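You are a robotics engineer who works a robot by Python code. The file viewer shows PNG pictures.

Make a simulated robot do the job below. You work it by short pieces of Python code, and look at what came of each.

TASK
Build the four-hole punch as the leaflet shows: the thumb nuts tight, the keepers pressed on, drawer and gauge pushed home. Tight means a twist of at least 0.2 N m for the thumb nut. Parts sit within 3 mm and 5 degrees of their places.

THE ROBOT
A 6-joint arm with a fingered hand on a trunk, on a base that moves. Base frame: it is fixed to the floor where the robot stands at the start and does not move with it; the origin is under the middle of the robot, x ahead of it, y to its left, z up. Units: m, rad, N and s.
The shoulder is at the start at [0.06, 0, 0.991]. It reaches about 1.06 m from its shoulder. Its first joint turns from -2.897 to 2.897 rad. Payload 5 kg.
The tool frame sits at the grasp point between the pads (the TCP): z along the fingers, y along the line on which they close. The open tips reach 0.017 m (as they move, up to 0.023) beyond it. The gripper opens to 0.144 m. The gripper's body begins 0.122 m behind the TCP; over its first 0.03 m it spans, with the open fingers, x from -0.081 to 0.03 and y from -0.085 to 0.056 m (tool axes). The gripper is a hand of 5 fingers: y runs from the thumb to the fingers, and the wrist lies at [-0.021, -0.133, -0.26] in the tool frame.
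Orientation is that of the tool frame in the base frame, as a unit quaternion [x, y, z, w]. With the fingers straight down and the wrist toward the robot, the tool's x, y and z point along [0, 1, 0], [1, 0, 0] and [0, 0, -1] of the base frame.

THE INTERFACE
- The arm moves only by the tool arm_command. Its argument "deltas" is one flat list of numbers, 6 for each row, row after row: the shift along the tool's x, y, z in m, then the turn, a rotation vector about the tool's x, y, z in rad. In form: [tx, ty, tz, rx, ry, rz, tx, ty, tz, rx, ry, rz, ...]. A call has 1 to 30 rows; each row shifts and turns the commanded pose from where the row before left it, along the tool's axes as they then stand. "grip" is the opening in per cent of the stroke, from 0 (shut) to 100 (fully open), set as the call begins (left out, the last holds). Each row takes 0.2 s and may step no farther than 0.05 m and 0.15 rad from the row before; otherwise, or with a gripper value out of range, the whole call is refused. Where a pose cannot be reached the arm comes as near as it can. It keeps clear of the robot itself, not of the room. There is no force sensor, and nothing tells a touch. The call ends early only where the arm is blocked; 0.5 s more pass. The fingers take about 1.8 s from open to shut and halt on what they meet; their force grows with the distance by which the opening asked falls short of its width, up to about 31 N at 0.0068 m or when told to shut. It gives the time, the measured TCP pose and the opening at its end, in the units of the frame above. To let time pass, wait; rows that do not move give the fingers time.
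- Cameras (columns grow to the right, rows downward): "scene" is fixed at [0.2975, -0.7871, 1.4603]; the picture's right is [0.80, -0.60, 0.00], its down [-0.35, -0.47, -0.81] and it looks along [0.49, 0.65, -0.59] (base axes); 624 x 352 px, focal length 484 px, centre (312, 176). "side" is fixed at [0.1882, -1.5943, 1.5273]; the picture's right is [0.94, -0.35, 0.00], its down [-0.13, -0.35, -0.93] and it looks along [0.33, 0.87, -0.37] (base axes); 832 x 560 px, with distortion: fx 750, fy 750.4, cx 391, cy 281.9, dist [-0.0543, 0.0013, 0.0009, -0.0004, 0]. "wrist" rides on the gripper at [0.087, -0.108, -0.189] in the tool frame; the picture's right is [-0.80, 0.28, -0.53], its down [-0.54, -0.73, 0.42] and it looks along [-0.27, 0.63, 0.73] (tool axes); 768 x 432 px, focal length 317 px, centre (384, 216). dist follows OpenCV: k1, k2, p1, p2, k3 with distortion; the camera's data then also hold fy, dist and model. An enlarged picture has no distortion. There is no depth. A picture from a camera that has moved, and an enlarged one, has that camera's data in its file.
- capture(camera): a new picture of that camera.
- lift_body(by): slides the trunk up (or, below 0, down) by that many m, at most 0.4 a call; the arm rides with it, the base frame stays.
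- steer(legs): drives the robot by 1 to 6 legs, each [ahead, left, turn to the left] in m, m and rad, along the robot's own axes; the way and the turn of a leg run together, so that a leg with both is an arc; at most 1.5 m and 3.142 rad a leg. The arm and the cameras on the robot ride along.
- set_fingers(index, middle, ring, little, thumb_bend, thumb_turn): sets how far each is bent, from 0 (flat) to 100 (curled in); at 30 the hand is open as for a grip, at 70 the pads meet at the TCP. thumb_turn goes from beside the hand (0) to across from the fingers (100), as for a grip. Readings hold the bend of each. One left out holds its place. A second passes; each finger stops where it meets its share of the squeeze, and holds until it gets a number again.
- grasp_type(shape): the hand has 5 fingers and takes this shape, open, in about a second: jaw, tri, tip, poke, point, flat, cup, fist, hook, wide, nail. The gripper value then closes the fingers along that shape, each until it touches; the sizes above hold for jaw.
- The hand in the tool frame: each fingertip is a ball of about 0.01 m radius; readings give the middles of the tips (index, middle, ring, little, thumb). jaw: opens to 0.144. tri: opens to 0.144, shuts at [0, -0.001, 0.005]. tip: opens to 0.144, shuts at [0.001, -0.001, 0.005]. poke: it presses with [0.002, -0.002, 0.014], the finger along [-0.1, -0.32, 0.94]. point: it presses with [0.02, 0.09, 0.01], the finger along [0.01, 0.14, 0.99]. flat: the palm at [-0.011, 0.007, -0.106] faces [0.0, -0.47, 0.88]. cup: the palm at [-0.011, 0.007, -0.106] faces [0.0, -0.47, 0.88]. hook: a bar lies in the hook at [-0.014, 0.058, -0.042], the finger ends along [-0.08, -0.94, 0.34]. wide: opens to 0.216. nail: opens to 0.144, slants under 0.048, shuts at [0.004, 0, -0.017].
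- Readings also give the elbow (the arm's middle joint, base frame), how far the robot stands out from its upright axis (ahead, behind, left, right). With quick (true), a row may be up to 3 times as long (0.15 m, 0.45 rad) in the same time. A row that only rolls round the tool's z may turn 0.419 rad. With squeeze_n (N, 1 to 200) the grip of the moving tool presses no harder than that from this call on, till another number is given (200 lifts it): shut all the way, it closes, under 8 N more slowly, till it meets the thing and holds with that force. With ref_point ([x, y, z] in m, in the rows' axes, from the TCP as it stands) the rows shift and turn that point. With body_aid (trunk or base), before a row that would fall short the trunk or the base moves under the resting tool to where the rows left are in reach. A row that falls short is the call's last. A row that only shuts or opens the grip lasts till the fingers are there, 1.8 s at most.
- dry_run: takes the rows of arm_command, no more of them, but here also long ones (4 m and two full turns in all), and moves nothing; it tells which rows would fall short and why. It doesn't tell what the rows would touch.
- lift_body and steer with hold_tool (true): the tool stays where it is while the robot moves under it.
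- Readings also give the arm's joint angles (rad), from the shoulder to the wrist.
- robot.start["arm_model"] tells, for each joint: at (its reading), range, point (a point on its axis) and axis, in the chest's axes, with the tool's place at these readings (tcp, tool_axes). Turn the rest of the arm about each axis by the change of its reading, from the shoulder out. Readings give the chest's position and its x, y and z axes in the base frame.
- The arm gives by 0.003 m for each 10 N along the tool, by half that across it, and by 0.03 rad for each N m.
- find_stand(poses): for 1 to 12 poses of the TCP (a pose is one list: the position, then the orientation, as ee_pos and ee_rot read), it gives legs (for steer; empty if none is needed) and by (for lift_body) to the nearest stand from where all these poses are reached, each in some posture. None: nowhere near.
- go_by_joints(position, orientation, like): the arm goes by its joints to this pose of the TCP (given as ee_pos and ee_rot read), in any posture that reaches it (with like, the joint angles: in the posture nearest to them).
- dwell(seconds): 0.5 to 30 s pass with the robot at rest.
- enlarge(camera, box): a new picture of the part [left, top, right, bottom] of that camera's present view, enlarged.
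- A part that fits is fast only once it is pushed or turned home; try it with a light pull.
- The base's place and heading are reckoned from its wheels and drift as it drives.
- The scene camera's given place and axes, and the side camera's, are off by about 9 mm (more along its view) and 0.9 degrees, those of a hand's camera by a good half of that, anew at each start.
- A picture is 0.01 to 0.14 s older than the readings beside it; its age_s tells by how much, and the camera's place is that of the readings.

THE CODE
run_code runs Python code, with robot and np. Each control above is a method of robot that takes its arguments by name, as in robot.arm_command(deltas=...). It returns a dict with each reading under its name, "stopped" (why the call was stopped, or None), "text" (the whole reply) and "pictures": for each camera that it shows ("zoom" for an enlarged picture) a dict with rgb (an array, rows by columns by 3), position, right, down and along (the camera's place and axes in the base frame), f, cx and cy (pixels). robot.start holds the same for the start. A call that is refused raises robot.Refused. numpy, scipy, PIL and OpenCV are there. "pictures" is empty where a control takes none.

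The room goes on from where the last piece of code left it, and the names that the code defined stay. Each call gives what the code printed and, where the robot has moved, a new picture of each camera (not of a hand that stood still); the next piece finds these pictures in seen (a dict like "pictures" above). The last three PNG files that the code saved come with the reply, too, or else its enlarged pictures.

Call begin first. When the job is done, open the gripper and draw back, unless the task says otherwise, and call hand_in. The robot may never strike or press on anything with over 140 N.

Request:
begin()

```text
The code runs in /workdir/runs/start0.
t: 0.0
ee_pos: [0.3995, -0.2178, 0.992]
ee_rot: [0.707, 0.707, 0.001, 0.001]
gripper_width: 0.1436
shape: jaw
bend: [30.0, 30.0, 30.0, 30.0, 30.0, 97.0]
fingertips: [[0.009, 0.0809, 0.005], [-0.0155, 0.0823, 0.0062], [-0.0392, 0.0826, -0.0001], [-0.0611, 0.0798, -0.0262], [-0.0004, -0.0826, 0.0034]]
joint angles: [0.86, -0.358, 0.0, 2.227, 0.325, 1.072, -1.442]
elbow: [0.0043, 0.0646, 1.3371]
trunk travel left (down, up): [-0.4, 0.19]
robot x, y, heading: [-0.0023, 0.0002, 0.0]
stands out: [0.507, 0.319, 0.319, 0.319]
chest position: [-0.0009, -0.0012, 0.9915]
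chest axes: [[1.0, 0.0, -0.0001], [0.0, 1.0, 0.0], [0.0001, 0.0, 1.0]]
at 0 s; pictures: scene, wrist, side
```

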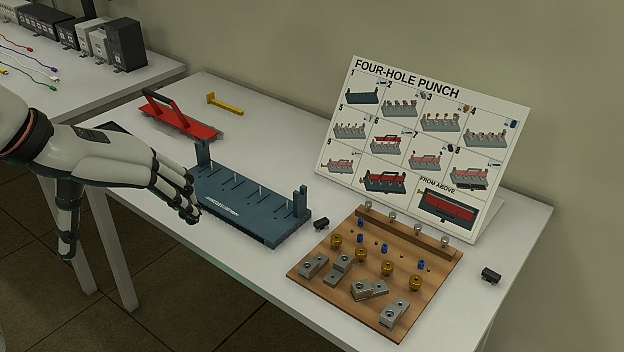

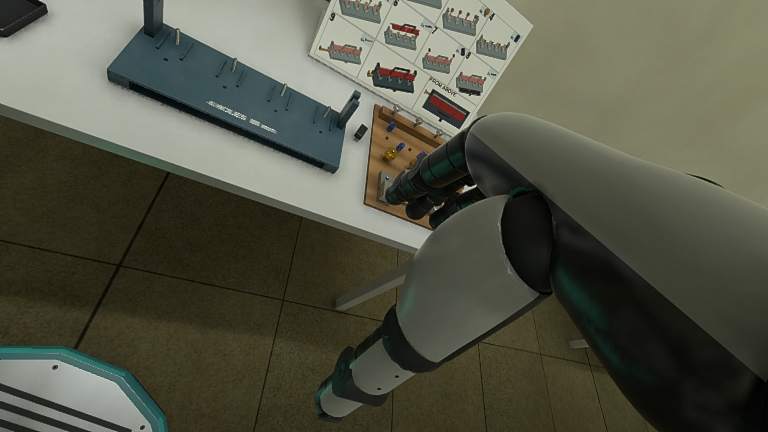

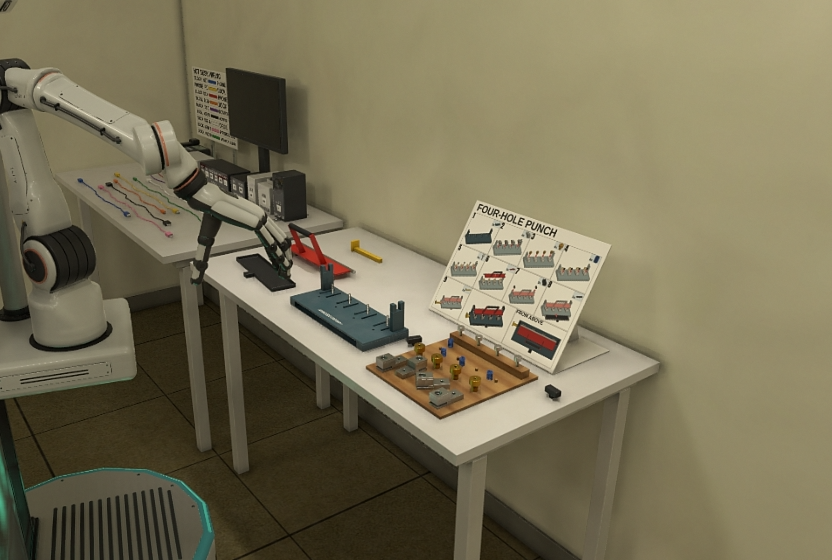

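```python
import numpy as np, cv2
from PIL import Image
print(robot.start.keys())
print(robot.start['arm_model'])
def save(rgb,name): Image.fromarray(np.asarray(rgb).astype(np.uint8)).save(name)
r=robot.enlarge(camera='scene',box=[310,50,535,250]); print(r['text'])
save(r['pictures']['zoom']['rgb'],'a.png'); print(r['pictures']['zoom']['rgb'].shape)
r=robot.enlarge(camera='scene',box=[280,190,510,350])
save(r['pictures']['zoom']['rgb'],'b.png')
r=robot.enlarge(camera='scene',box=[90,70,340,260])
save(r['pictures']['zoom']['rgb'],'c.png')
```

```text
dict_keys(['stopped', 'text', 't', 'ee_pos', 'ee_rot', 'gripper_width', 'shape', 'bend', 'fingertips', 'joint angles', 'elbow', 'trunk travel left (down, up)', 'robot x, y, heading', 'stands out', 'chest position', 'chest axes', 'pictures', 'arm_model'])
{'at': [0.86027, -0.35849, 0.0, 2.22687, 0.32463, 1.07111, -1.44164], 'range': [[-2.86234, 2.86234], [-1.46608, 2.05949], [0.0, 0.0], [0.03491, 2.56563], [-2.86234, 2.86234], [-2.86234, 2.86234], [-3.00197, 3.00197]], 'point': [[0.0599, 0.0, -0.1714], [0.0599, 0.0, 0.0002], [0.0356, 0.0282, 0.0996], [0.0028, 0.0663, 0.3452], [0.0922, -0.0376, 0.3441], [0.2662, -0.2397, 0.2624], [0.3083, -0.2397, 0.2065]], 'axis': [[0.0001, 0.0, -1.0], [0.758, 0.6523, 0.0001], [0.0, 0.0, 0.0], [0.758, 0.6523, 0.0001], [0.6236, -0.7247, -0.2932], [0.9868, 0.1115, 0.1175], [0.6019, 0.0, -0.7986]], 'slides': [False, False, False, False, False, False, False], 'tcp': [0.3995, -0.2184, 0.0022], 'tool_axes': [[0.0001, 1.0, 0.0], [1.0, -0.0001, 0.0001], [0.0001, 0.0, -1.0]]}
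1.76 times; it has an f, cx and cy of its own
(352, 624, 3)
at 0 s; pictures: a.png, b.png, c.png
```

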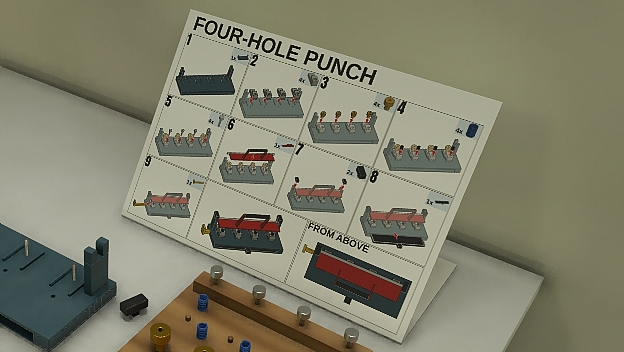

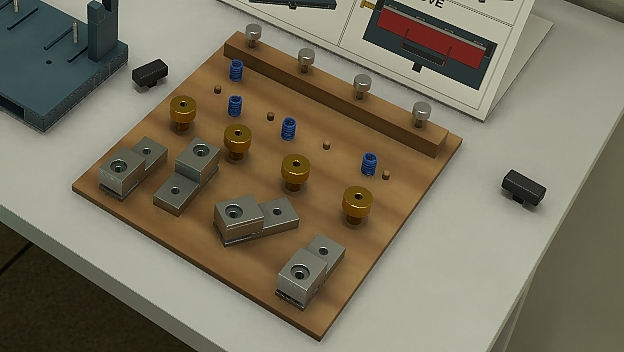

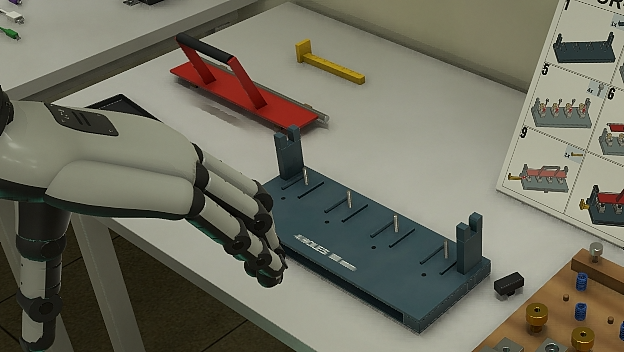

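```python
def zoom(cam,box,name,up=1):
    r=robot.enlarge(camera=cam,box=box)
    p=r['pictures']['zoom']
    im=Image.fromarray(np.asarray(p['rgb']).astype(np.uint8))
    if up!=1: im=im.resize((int(im.width*up),int(im.height*up)),Image.LANCZOS)
    im.save(name)
    return p
p=zoom('scene',[340,62,444,121],'a.png',2)
p=zoom('scene',[420,90,524,149],'b.png',2)
p=zoom('scene',[322,105,426,164],'c.png',2)
```

```text
at 0 s; pictures: a.png, b.png, c.png
```

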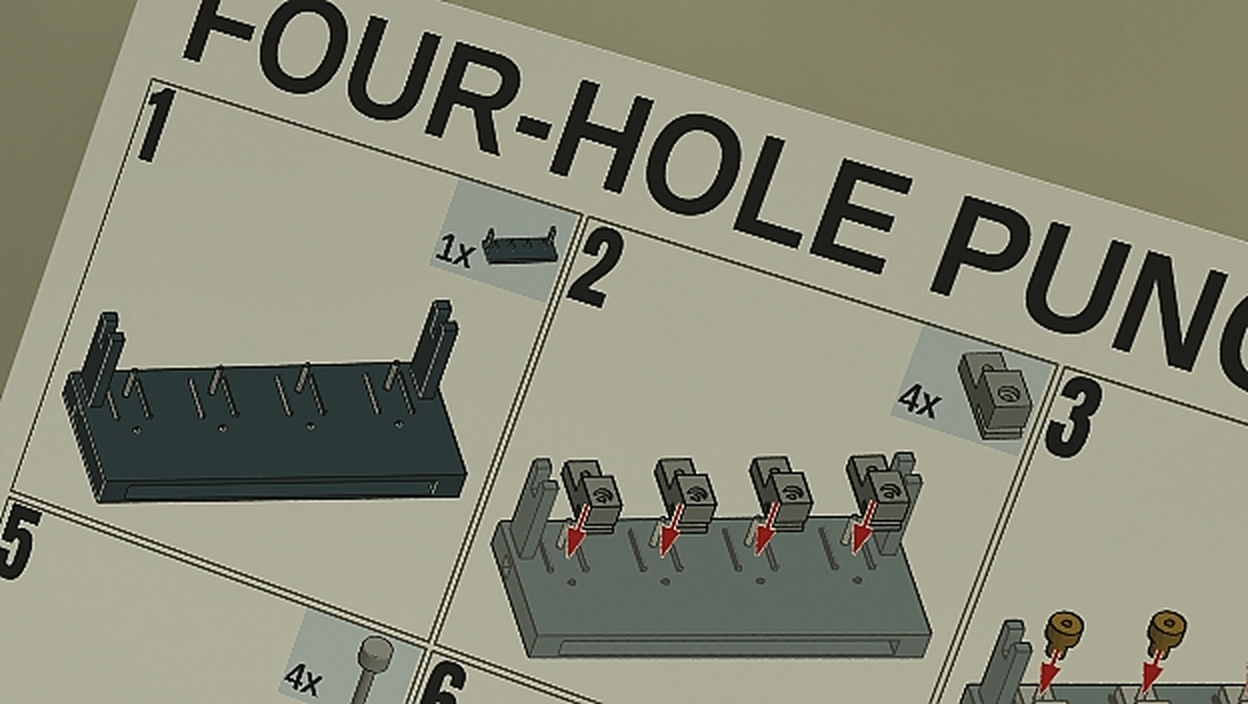

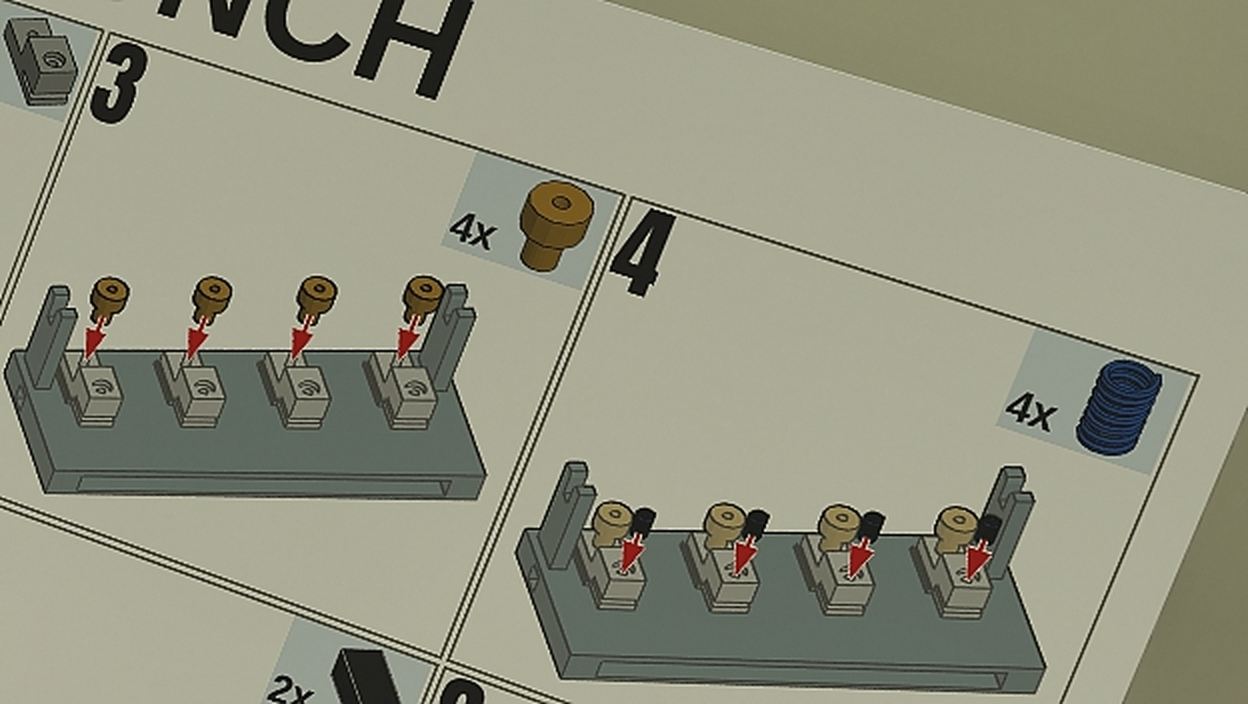

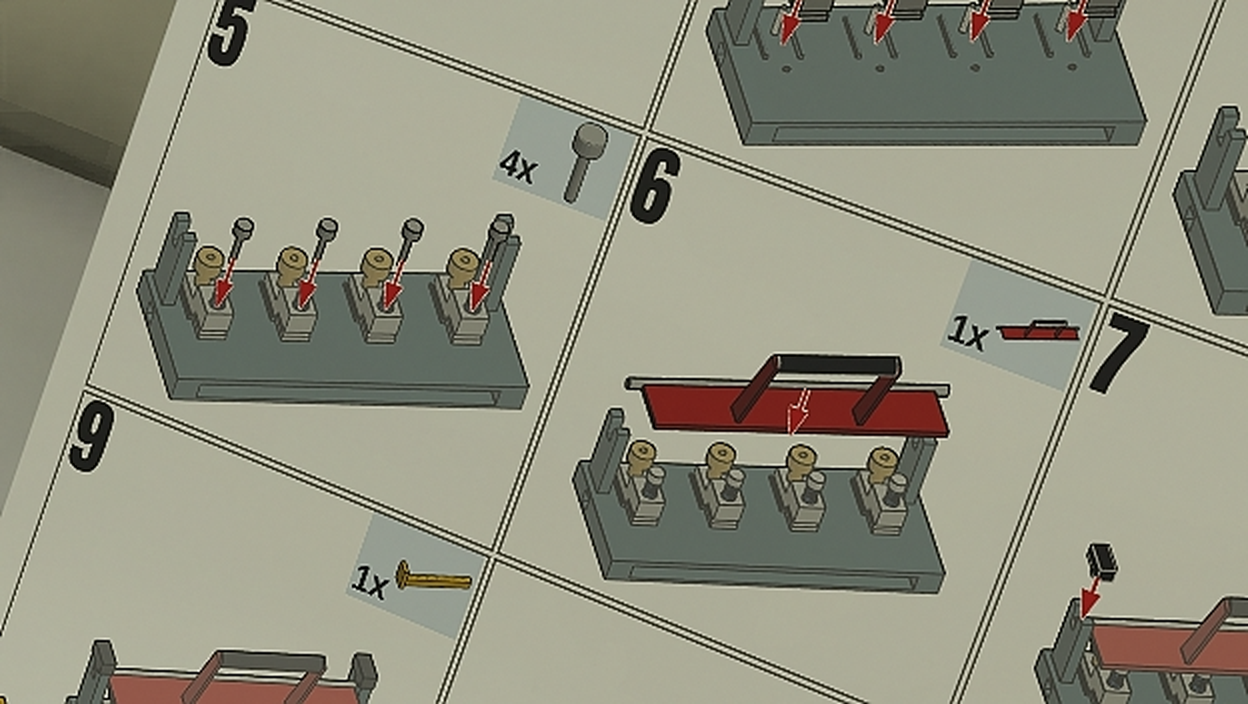

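```python
p=zoom('scene',[402,135,506,194],'a.png',2)
p=zoom('scene',[314,140,418,199],'b.png',2)
p=zoom('scene',[400,172,504,231],'c.png',2)
```

```text
at 0 s; pictures: a.png, b.png, c.png
```

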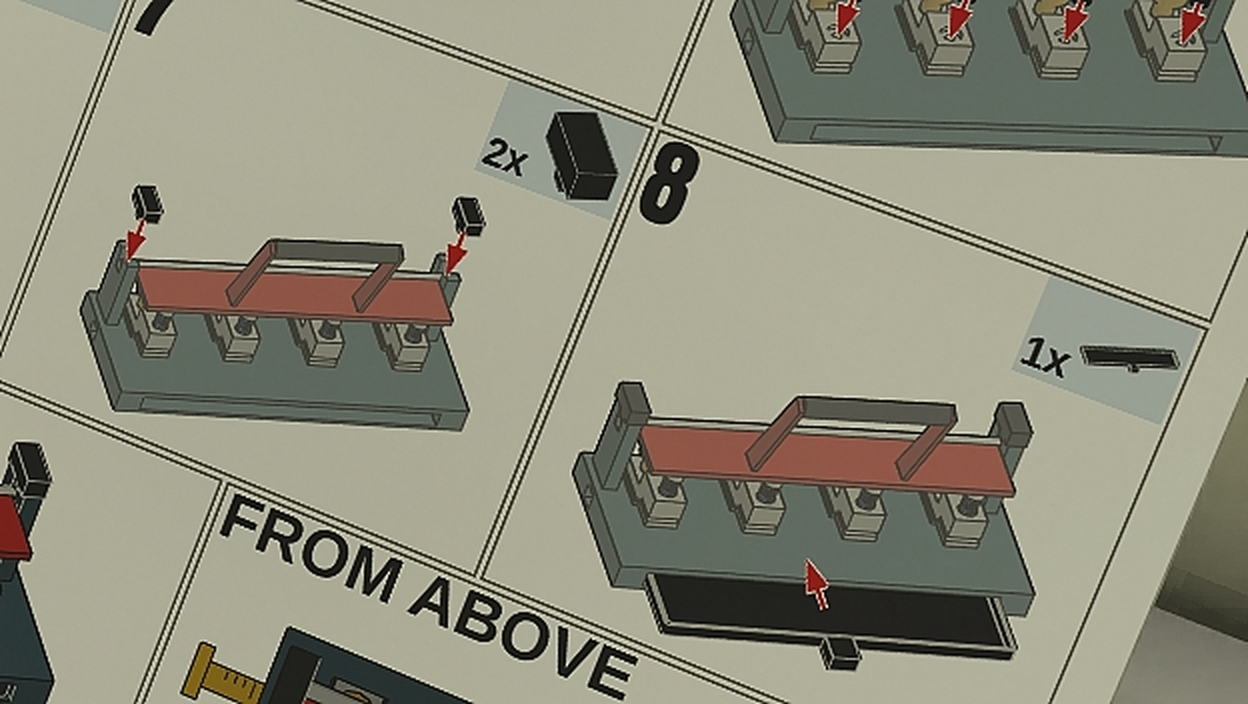

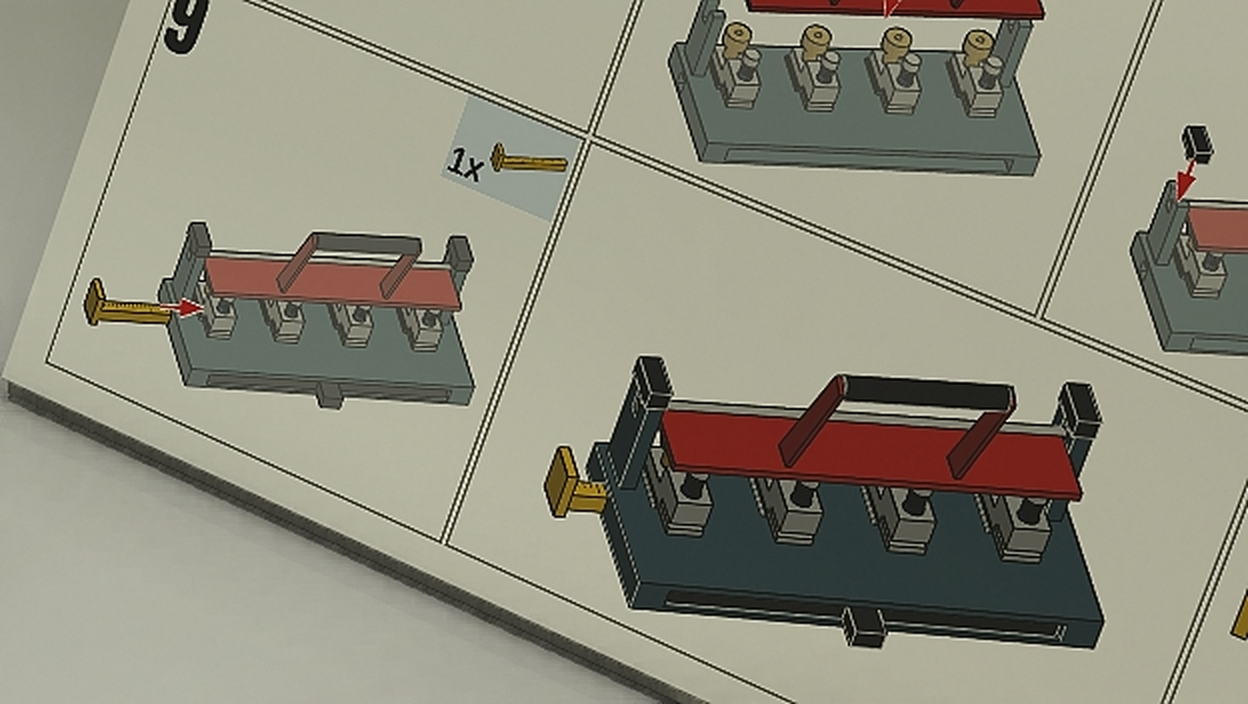

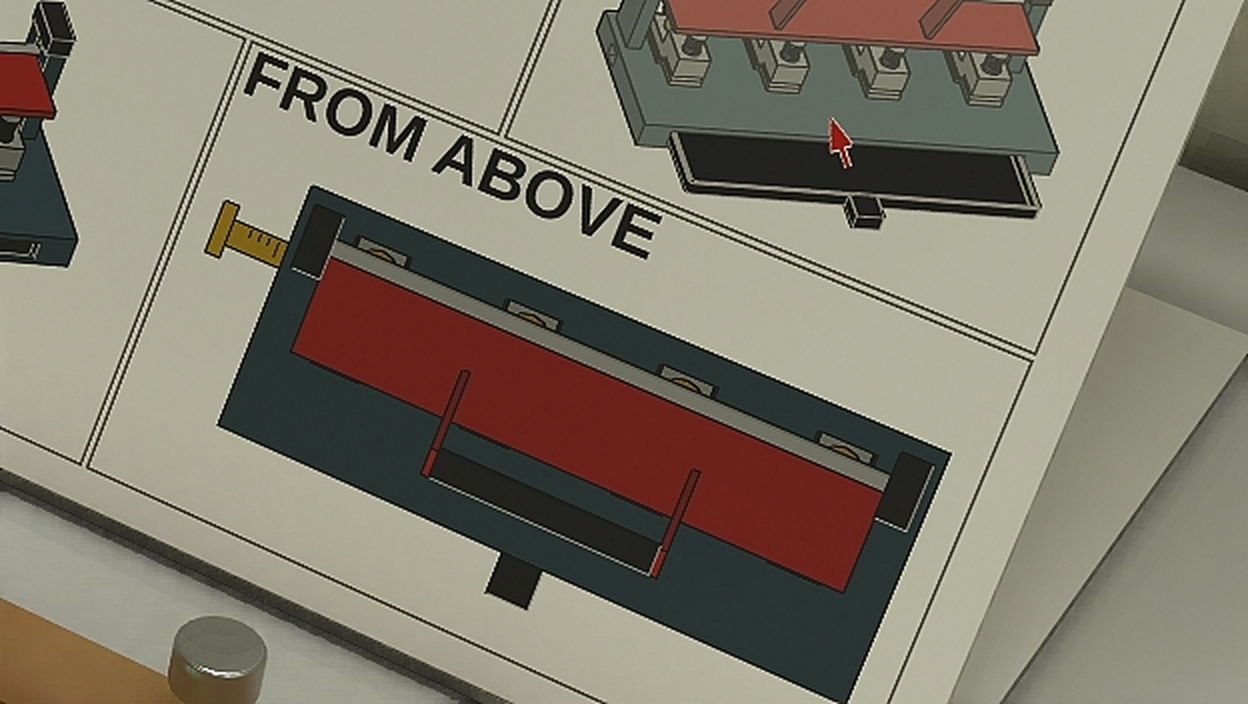

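```python
import time
p=zoom('scene',[290,235,394,294],'a.png',2)
p=zoom('scene',[335,270,439,329],'b.png',2)
p=zoom('scene',[345,195,459,260],'c.png',2)
for k,v in robot.start['pictures'].items(): print(k,{a:b for a,b in v.items() if a!='rgb'})
print({a:b for a,b in p.items() if a!='rgb'})
```

```text
scene {'position': array([ 0.2975, -0.7871,  1.4603]), 'right': array([ 0.7993, -0.6009,  0.    ]), 'down': array([-0.3539, -0.4707, -0.8082]), 'along': array([ 0.4856,  0.646 , -0.5889]), 'f': 483.6, 'cx': 312.0, 'cy': 176.0, 'age_s': 0.032}
wrist {'position': array([ 0.2917, -0.1311,  1.1812]), 'right': array([ 0.2835, -0.796 ,  0.5347]), 'down': array([-0.7253, -0.5427, -0.4235]), 'along': array([ 0.6272, -0.2677, -0.7313]), 'f': 317.1, 'cx': 384.0, 'cy': 216.0, 'age_s': 0.027}
side {'position': array([ 0.1882, -1.5943,  1.5273]), 'right': array([ 0.9352, -0.354 ,  0.    ]), 'down': array([-0.1319, -0.3485, -0.928 ]), 'along': array([ 0.3285,  0.8679, -0.3727]), 'f': 750.0, 'cx': 391.0, 'cy': 281.9, 'fy': 750.4, 'dist': array([-0.0543,  0.0013,  0.0009, -0.0004,  0.    ]), 'model': 'radial', 'age_s': 0.025}
{'position': array([ 0.2975, -0.7871,  1.4603]), 'right': array([ 0.7993, -0.6009,  0.    ]), 'down': array([-0.3539, -0.4707, -0.8082]), 'along': array([ 0.4856,  0.646 , -0.5889]), 'f': 2618.6, 'cx': -175.4, 'cy': -102.9, 'age_s': 0.032}
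at 0 s; pictures: a.png, b.png, c.png
```

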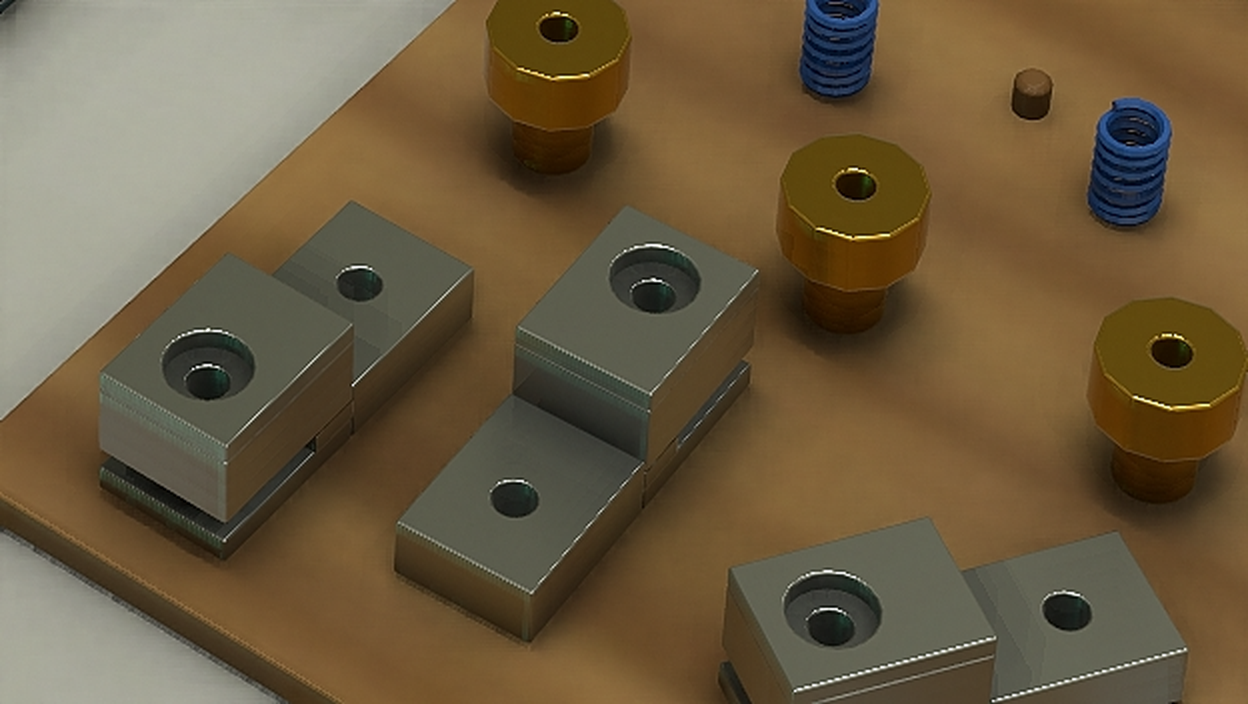

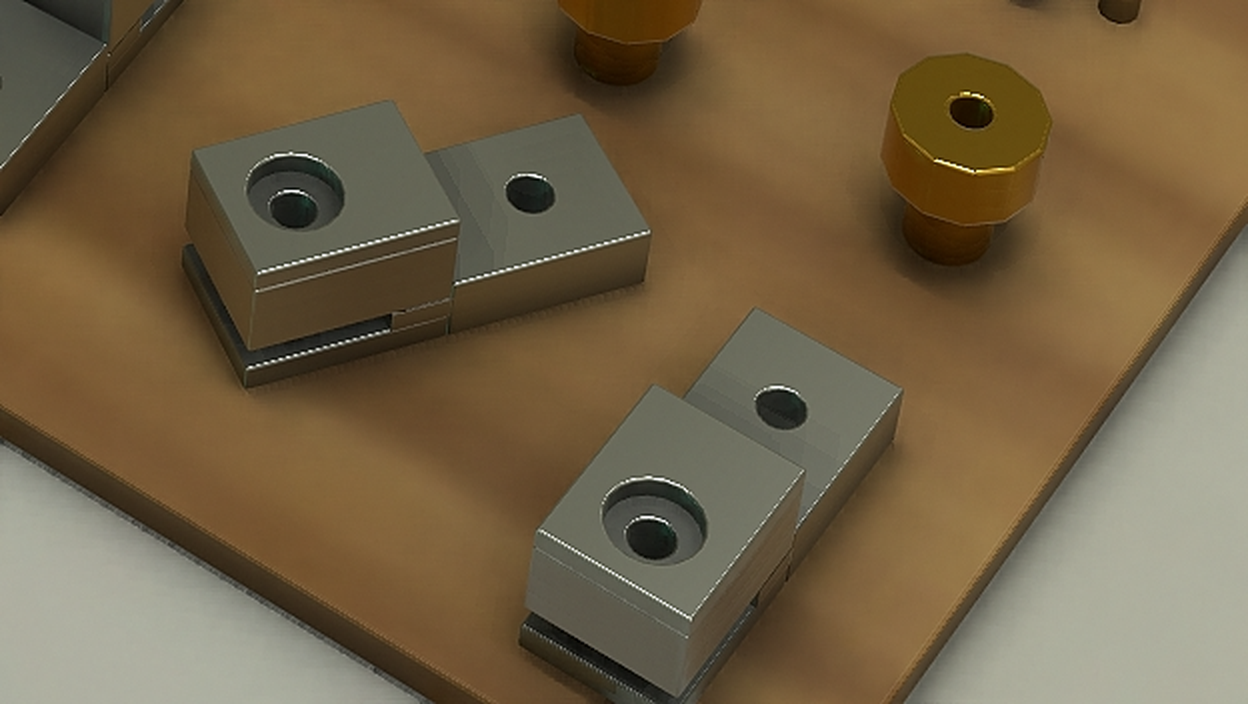

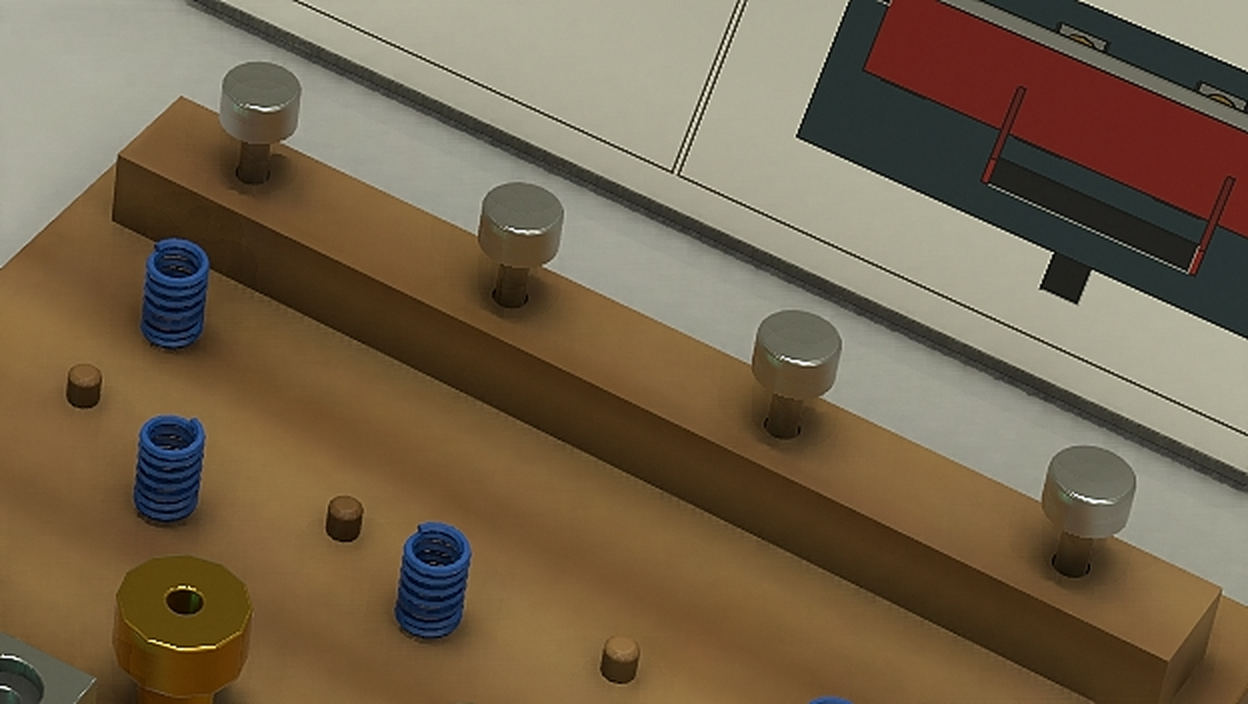

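```python
p=zoom('scene',[185,135,335,255],'a.png',2)
p=zoom('side',[220,210,400,310],'b.png',1.5)
p=zoom('side',[280,255,440,365],'c.png',1.5)
```

```text
at 0 s; pictures: a.png, b.png, c.png
```

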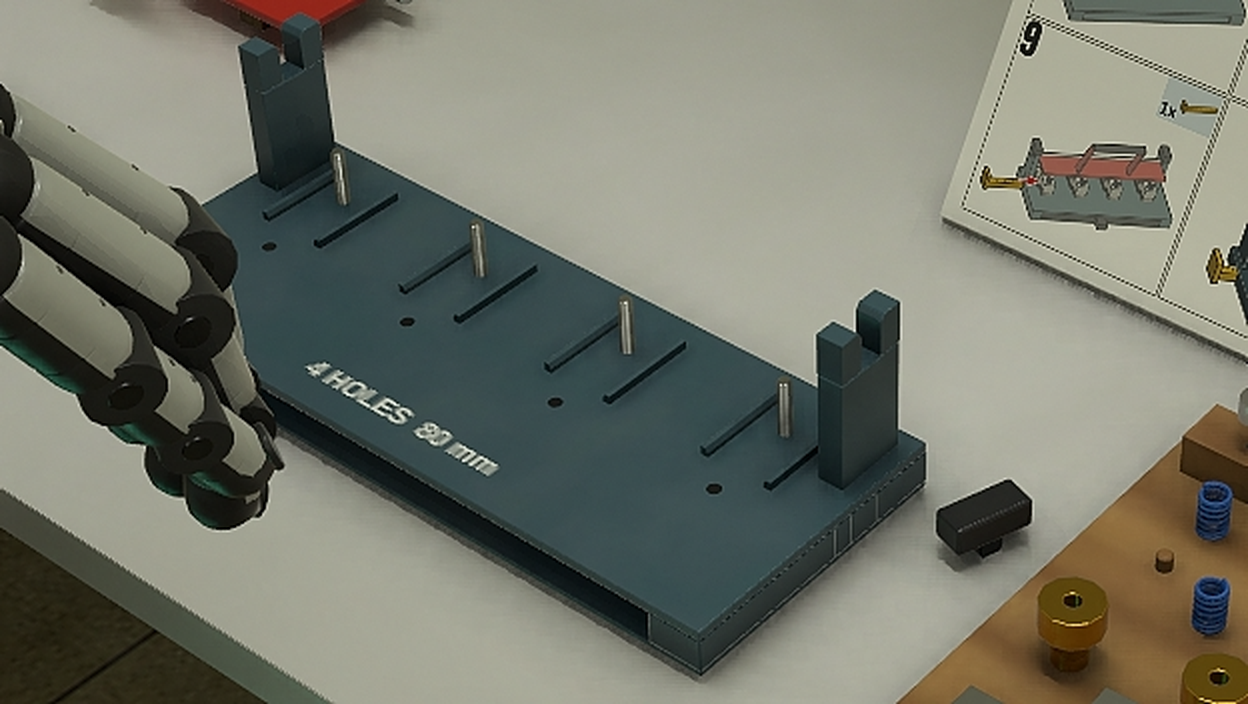

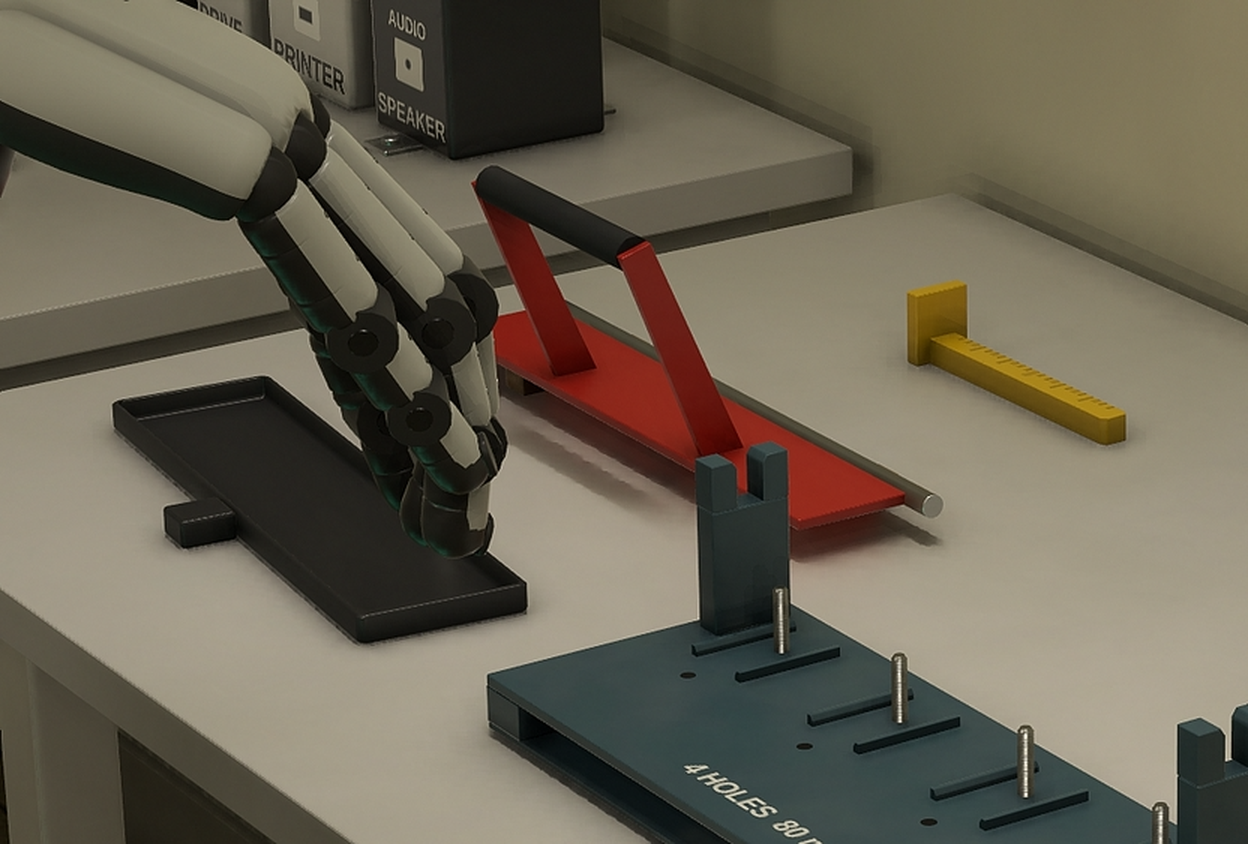

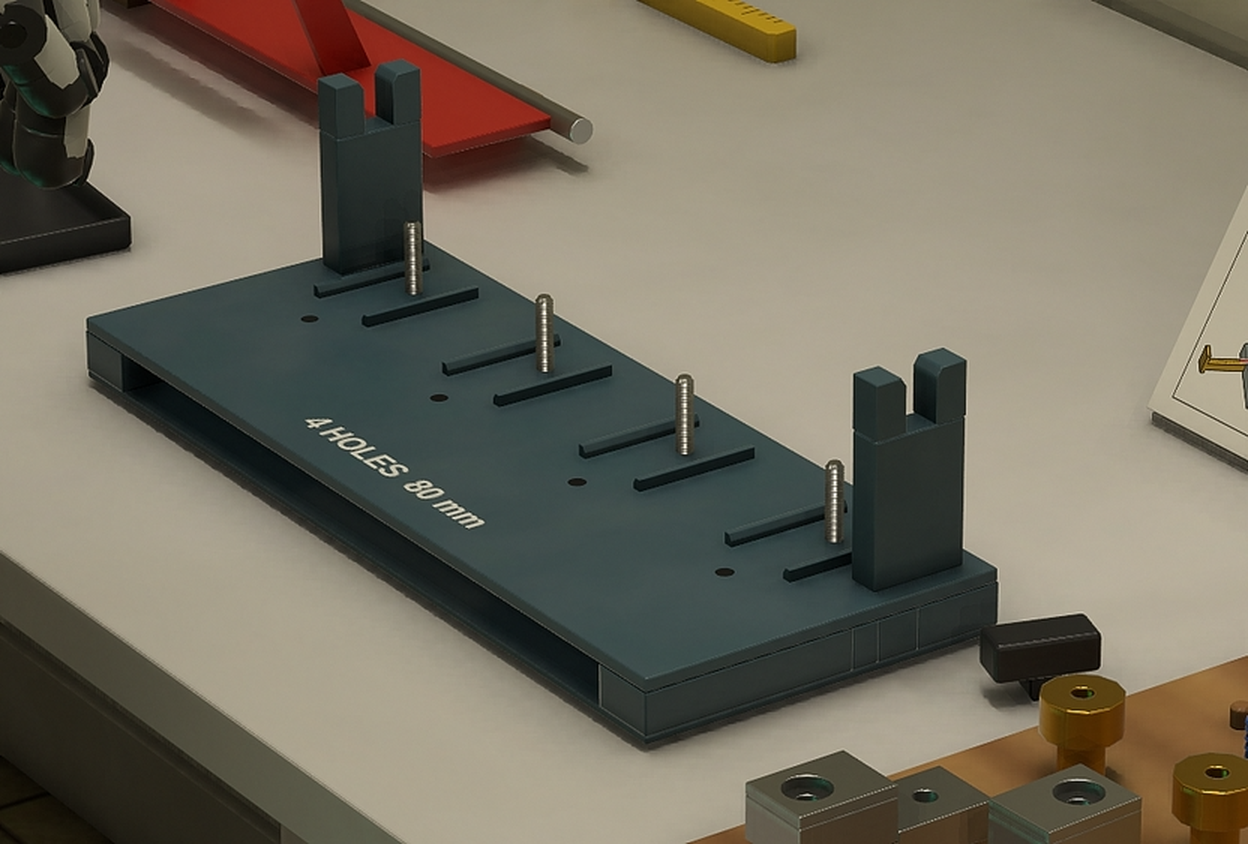

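```python
lib = r'''
import numpy as np, cv2, pickle
from PIL import Image, ImageDraw
from scipy.spatial.transform import Rotation as Rot
from scipy.optimize import least_squares
np.set_printoptions(precision=4,suppress=True,linewidth=160)
def unit(v):
    v=np.asarray(v,float); return v/np.linalg.norm(v)
def camR(p):
    M=np.array([p['right'],p['down'],p['along']]).T
    U,_,Vt=np.linalg.svd(M); return U@Vt
def ray0(p,uv):
    x=(uv[0]-p['cx'])/p['f']; y=(uv[1]-p['cy'])/p.get('fy',p['f'])
    if 'dist' in p:
        q=cv2.undistortPoints(np.array([[[x,y]]],float),np.eye(3),np.array(p['dist']))[0,0]; x,y=q
    return np.array(p['position']),unit(camR(p)@np.array([x,y,1]))
def tri_rays(rs):
    A=np.zeros((3,3));b=np.zeros(3)
    for o,d in rs:
        P=np.eye(3)-np.outer(d,d);A+=P;b+=P@o
    X=np.linalg.solve(A,b)
    return X,[float(np.linalg.norm(np.cross(X-o,d))) for o,d in rs]
def hitz(r,z):
    o,d=r; return o+d*(z-o[2])/d[2]
'''
open('lib0.py','w').write(lib); exec(lib)
S=robot.start['pictures']
ps=zoom('scene',[185,135,335,255],'a.png',2); pd=zoom('side',[280,255,440,365],'c.png',1.5)
def T(a,b): return tri_rays([ray0(ps,np.array(a)/2),ray0(pd,np.array(b)/1.5)])
for n,a,b in [('stud1',(337,152),(413,224)),('stud4',(784,380),(834,462)),('hole1',(269,246),(310,319)),('hole4',(714,489),(725,572)),('corner',(700,630),(647,680)),('cornerb',(700,675),(647,744)),('nut',(1073,600),(1082,692)),('back',(925,443),(997,568))]:
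    print(n,T(a,b))
import os; os.remove('a.png'); os.remove('c.png')
```

```text
stud1 (array([0.6795, 0.1253, 0.8057]), [0.000931605910662098, 0.0009316059106620312])
stud4 (array([ 0.7416, -0.108 ,  0.8071]), [2.4521561255409452e-05, 2.4521561255560332e-05])
hole1 (array([0.6404, 0.1156, 0.781 ]), [0.0010048088516382673, 0.0010048088516383447])
hole4 (array([ 0.7031, -0.1177,  0.7812]), [5.938559718524912e-05, 5.938559718532334e-05])
corner (array([ 0.6593, -0.1746,  0.7797]), [0.00040962525190534104, 0.000409625251905649])
cornerb (array([ 0.6587, -0.1743,  0.7587]), [1.0743319494671684e-05, 1.0743319494674002e-05])
nut (array([ 0.7633, -0.2497,  0.7921]), [0.0004216498617780824, 0.0004216498617780136])
back (array([ 0.7812, -0.1415,  0.7798]), [0.00029225669772714295, 0.00029225669772726444])
at 0 s; pictures: 017_zoom.png, 018_zoom.png
```

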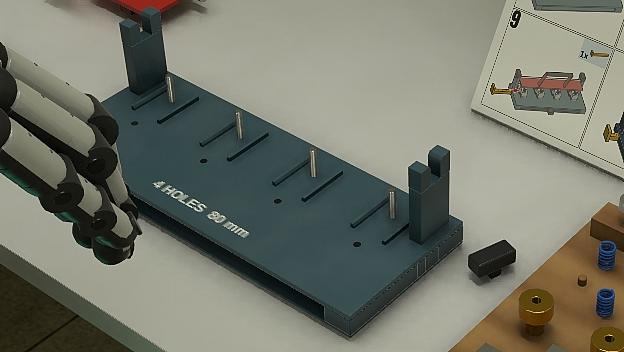

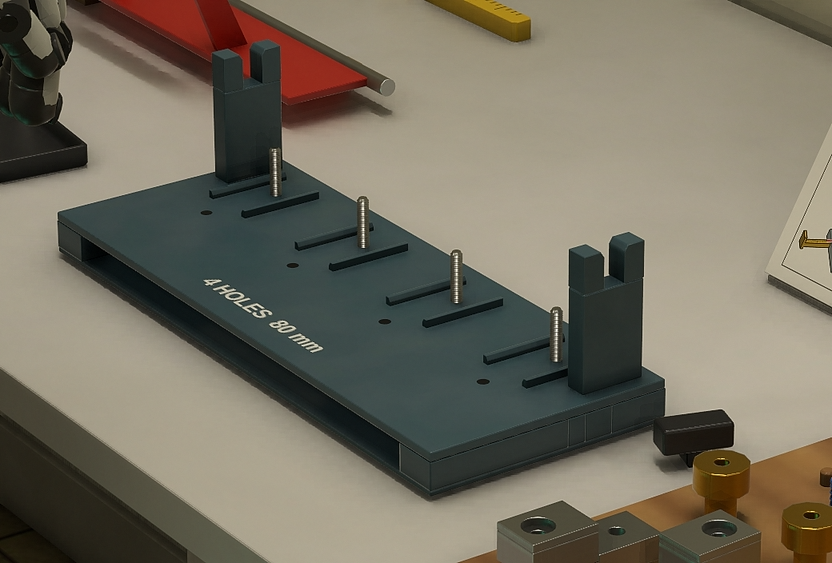

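```python
lib = r'''
def proj0(p,X):
    X=np.atleast_2d(X); c=(X-np.array(p['position']))@camR(p)
    x=c[:,0]/c[:,2]; y=c[:,1]/c[:,2]
    if 'dist' in p:
        k1,k2,p1,p2,k3=p['dist']; r2=x*x+y*y; g=1+k1*r2+k2*r2*r2+k3*r2**3
        x,y=x*g+2*p1*x*y+p2*(r2+2*x*x), y*g+p1*(r2+2*y*y)+2*p2*x*y
    return np.c_[x*p['f']+p['cx'],y*p.get('fy',p['f'])+p['cy']]
AM=robot.start['arm_model']
JI=[0,1,3,4,5,6]
q0=np.array(AM['at']); JP=np.array(AM['point']); JA=np.array(AM['axis']); JR=np.array(AM['range'])
R0=np.array(AM['tool_axes']).T
U,_,Vt=np.linalg.svd(R0); R0=U@Vt
def rodr(a,t):
    K=np.array([[0,-a[2],a[1]],[a[2],0,-a[0]],[-a[1],a[0],0]]); return np.eye(3)+np.sin(t)*K+(1-np.cos(t))*K@K
def fk(q,full=False):
    R=np.eye(3); t=np.zeros(3); pts=[]; axs=[]
    for i in JI:
        a=unit(JA[i]); pts.append(R@JP[i]+t); axs.append(R@a)
        Ri=rodr(a,q[i]-q0[i]); ti=JP[i]-Ri@JP[i]
        t=R@ti+t; R=R@Ri
    p=R@np.array(AM['tcp'])+t
    if full: return p,R@R0,np.array(pts),np.array(axs)
    return p,R@R0
def ik(p,R,q,it=60):
    q=np.array(q,float)
    for k in range(it):
        pc,Rc,pts,axs=fk(q,True)
        e=np.r_[p-pc,Rot.from_matrix(R@Rc.T).as_rotvec()*0.3]
        if np.linalg.norm(e)<1e-5: break
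        J=np.r_[np.cross(axs,pc-pts).T,axs.T*0.3]
        dq=J.T@np.linalg.solve(J@J.T+1e-4*np.eye(6),e)
        m=np.abs(dq).max()
        if m>0.3: dq*=0.3/m
        q[JI]+=dq; q=np.clip(q,JR[:,0],JR[:,1])
    return q,np.linalg.norm(e),np.linalg.svd(J)[1][-1] if k>0 else 1
def Rdown(yaw):
    # yaw = heading of tool y (thumb -> fingers)
    c,s=np.cos(yaw),np.sin(yaw)
    return np.array([[-s,c,0],[c,s,0],[0,0,-1.]]).T
'''
open('lib1.py','w').write(lib); exec(lib)
def ortho(p,z,x0,x1,y0,y1,res):
    xs=np.arange(x1,x0,-res); ys=np.arange(y1,y0,-res)
    Y,X=np.meshgrid(ys,xs); uv=proj0(p,np.c_[X.ravel(),Y.ravel(),np.full(X.size,z)]).astype(np.float32)
    im=cv2.remap(np.asarray(p['rgb']).astype(np.uint8),uv[:,0].reshape(X.shape)-.5,uv[:,1].reshape(X.shape)-.5,cv2.INTER_CUBIC)
    for x in np.arange(np.ceil(x0*10)/10,x1,0.1):
        r=int((x1-x)/res); cv2.line(im,(0,r),(im.shape[1],r),(0,255,255),1); cv2.putText(im,'%.1f'%x,(2,r-2),0,0.45,(255,255,0),1)
    for y in np.arange(np.ceil(y0*10)/10,y1,0.1):
        c=int((y1-y)/res); cv2.line(im,(c,0),(c,im.shape[0]),(0,255,255),1); cv2.putText(im,'%.1f'%y,(c+2,12),0,0.45,(255,255,0),1)
    return im
pd=robot.enlarge(camera='side',box=[170,190,680,490])['pictures']['zoom']
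save(ortho(pd,0.758,0.35,1.25,-0.75,0.85,0.00125),'a.png')
save(ortho(S['scene'],0.758,0.35,1.25,-0.75,0.85,0.00125),'b.png')
p,R,pts,axs=fk(q0,True); print(pts,axs); print((pts-p)@R, axs@R)
```

```text
[[ 0.0599  0.     -0.1714]
 [ 0.0599  0.      0.0002]
 [ 0.0028  0.0663  0.3452]
 [ 0.0922 -0.0376  0.3441]
 [ 0.2662 -0.2397  0.2624]
 [ 0.3083 -0.2397  0.2065]] [[ 0.0001  0.     -1.    ]
 [ 0.758   0.6523  0.0001]
 [ 0.758   0.6523  0.0001]
 [ 0.6236 -0.7247 -0.2932]
 [ 0.9868  0.1115  0.1175]
 [ 0.6019  0.     -0.7986]]
[[ 0.2184 -0.3396  0.1736]
 [ 0.2184 -0.3396  0.002 ]
 [ 0.2847 -0.3967 -0.343 ]
 [ 0.1808 -0.3073 -0.3419]
 [-0.0213 -0.1333 -0.2602]
 [-0.0213 -0.0912 -0.2043]] [[ 0.     -0.      1.    ]
 [ 0.6524  0.7579 -0.    ]
 [ 0.6524  0.7579 -0.    ]
 [-0.7246  0.6236  0.2933]
 [ 0.1116  0.9868 -0.1174]
 [ 0.0001  0.6018  0.7986]]
at 0 s; pictures: a.png, b.png
```

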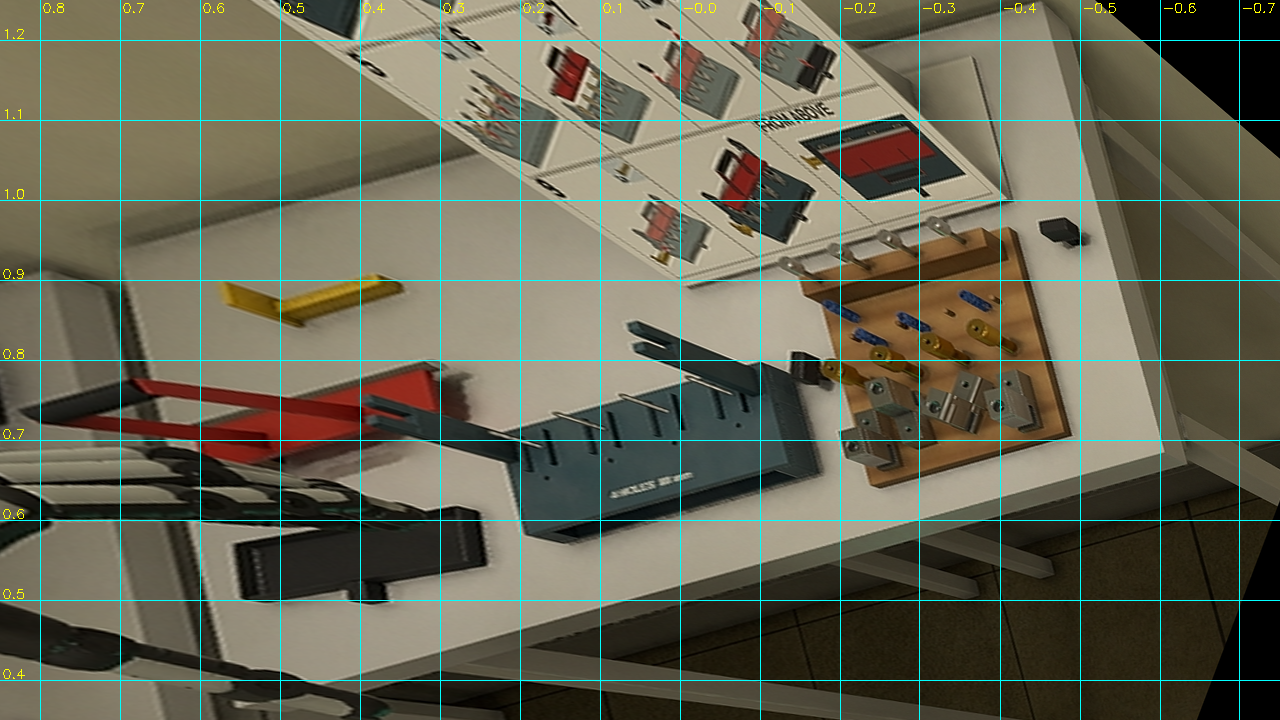

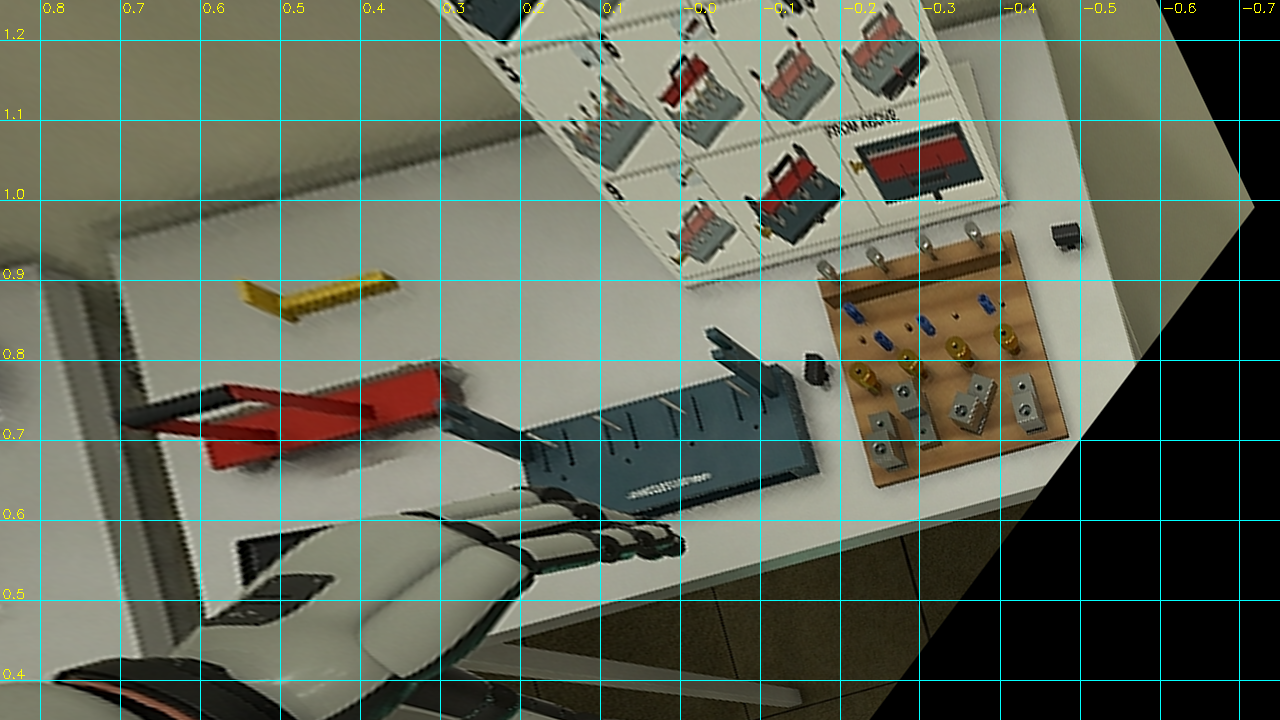

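```python
def yawrange(P,stand,h,y0=15):
    sx,sy,sh=stand
    c,s=np.cos(sh),np.sin(sh); Rb=np.array([[c,-s,0],[s,c,0],[0,0,1]])
    pl=Rb.T@(np.array(P)-np.array([sx,sy,0.9915+h]))
    out=[]
    az=np.arctan2(pl[1],pl[0]-0.06)
    # walk from the start pose
    q=q0.copy(); pS,_=fk(q0)
    for t in np.linspace(0,1,12):
        q,e,sv=ik(pS+(pl-pS)*t,Rdown(az*t),q)
    if e>1e-3: return None
    for sg in (-1,1):
        qq=q.copy(); a=az
        for k in range(72):
            qn,e,sv=ik(pl,Rdown(a+sg*np.radians(5)),qq,30)
            if e>1e-3 or np.abs(qn-qq).max()>0.5: break
            qq=qn; a+=sg*np.radians(5)
        out.append(int(np.degrees(a+sh)))
    return out
pts={'head1':(0.69,-0.26,0.79),'head4':(0.73,-0.44,0.79),'nut4':(0.82,-0.42,0.79),'pun4':(0.94,-0.39,0.8),'keep2':(0.95,-0.49,0.775),'stud1':(0.68,0.125,0.82),'stud4':(0.74,-0.108,0.82),'lever':(0.68,0.43,0.86),'drawer':(0.55,0.4,0.77),'gauge':(0.87,0.48,0.78)}
for stand in [(0,0,0),(0.17,-0.08,0),(0.22,-0.12,0)]:
    for h in (-0.15,0,0.1):
        print(stand,h,{k:yawrange(v,stand,h) for k,v in pts.items()})
p=zoom('side',[0,250,240,560],'a.png',1.3)
```

```text
(0, 0, 0) -0.15 {'head1': [-137, 77], 'head4': [-98, 11], 'nut4': [-53, -23], 'pun4': None, 'keep2': None, 'stud1': [-113, 121], 'stud4': [-119, 80], 'lever': [-40, 89], 'drawer': [-95, 154], 'gauge': None}
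(0, 0, 0) 0 {'head1': [-152, 92], 'head4': [-108, 26], 'nut4': [-73, -3], 'pun4': None, 'keep2': None, 'stud1': [-143, 126], 'stud4': [-134, 100], 'lever': [-60, 109], 'drawer': [39, 159], 'gauge': None}
(0, 0, 0) 0.1 {'head1': [-22, -22], 'head4': [-113, 26], 'nut4': [-73, -3], 'pun4': None, 'keep2': None, 'stud1': [11, 11], 'stud4': [-9, -9], 'lever': [-65, 114], 'drawer': [39, 39], 'gauge': None}
(0.17, -0.08, 0) -0.15 {'head1': [-246, 93], 'head4': [-175, 79], 'nut4': [-144, 70], 'pun4': [-98, 36], 'keep2': [-84, 5], 'stud1': [-200, 139], 'stud4': [-228, 111], 'lever': [-56, 138], 'drawer': [-103, 171], 'gauge': [1, 66]}
(0.17, -0.08, 0) 0 {'head1': [-21, -21], 'head4': [-35, 84], 'nut4': [-159, 85], 'pun4': [-113, 46], 'keep2': [-94, 20], 'stud1': [24, 144], 'stud4': [-3, 116], 'lever': [-76, 158], 'drawer': [56, 56], 'gauge': [-13, 76]}
(0.17, -0.08, 0) 0.1 {'head1': None, 'head4': [-35, -35], 'nut4': [-29, -29], 'pun4': [-113, 46], 'keep2': [-94, 15], 'stud1': [24, 144], 'stud4': [-3, 116], 'lever': [-86, 163], 'drawer': None, 'gauge': [-13, 76]}
(0.22, -0.12, 0) -0.15 {'head1': [-243, 96], 'head4': [-205, 79], 'nut4': [-164, 85], 'pun4': [-122, 62], 'keep2': [-113, 36], 'stud1': [-193, 146], 'stud4': [-223, 116], 'lever': [-51, 143], 'drawer': [-92, 177], 'gauge': [0, 75]}
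(0.22, -0.12, 0) 0 {'head1': [-18, 101], 'head4': [-35, -35], 'nut4': [-29, 90], 'pun4': [-137, 72], 'keep2': [-123, 46], 'stud1': [31, 151], 'stud4': [1, 1], 'lever': [-71, 163], 'drawer': [62, 62], 'gauge': [-14, 85]}
(0.22, -0.12, 0) 0.1 {'head1': None, 'head4': None, 'nut4': [-29, -29], 'pun4': [-22, 77], 'keep2': [-118, 46], 'stud1': None, 'stud4': None, 'lever': [-81, 168], 'drawer': [-32, 277], 'gauge': [-14, 85]}
at 0 s; pictures: a.png
```

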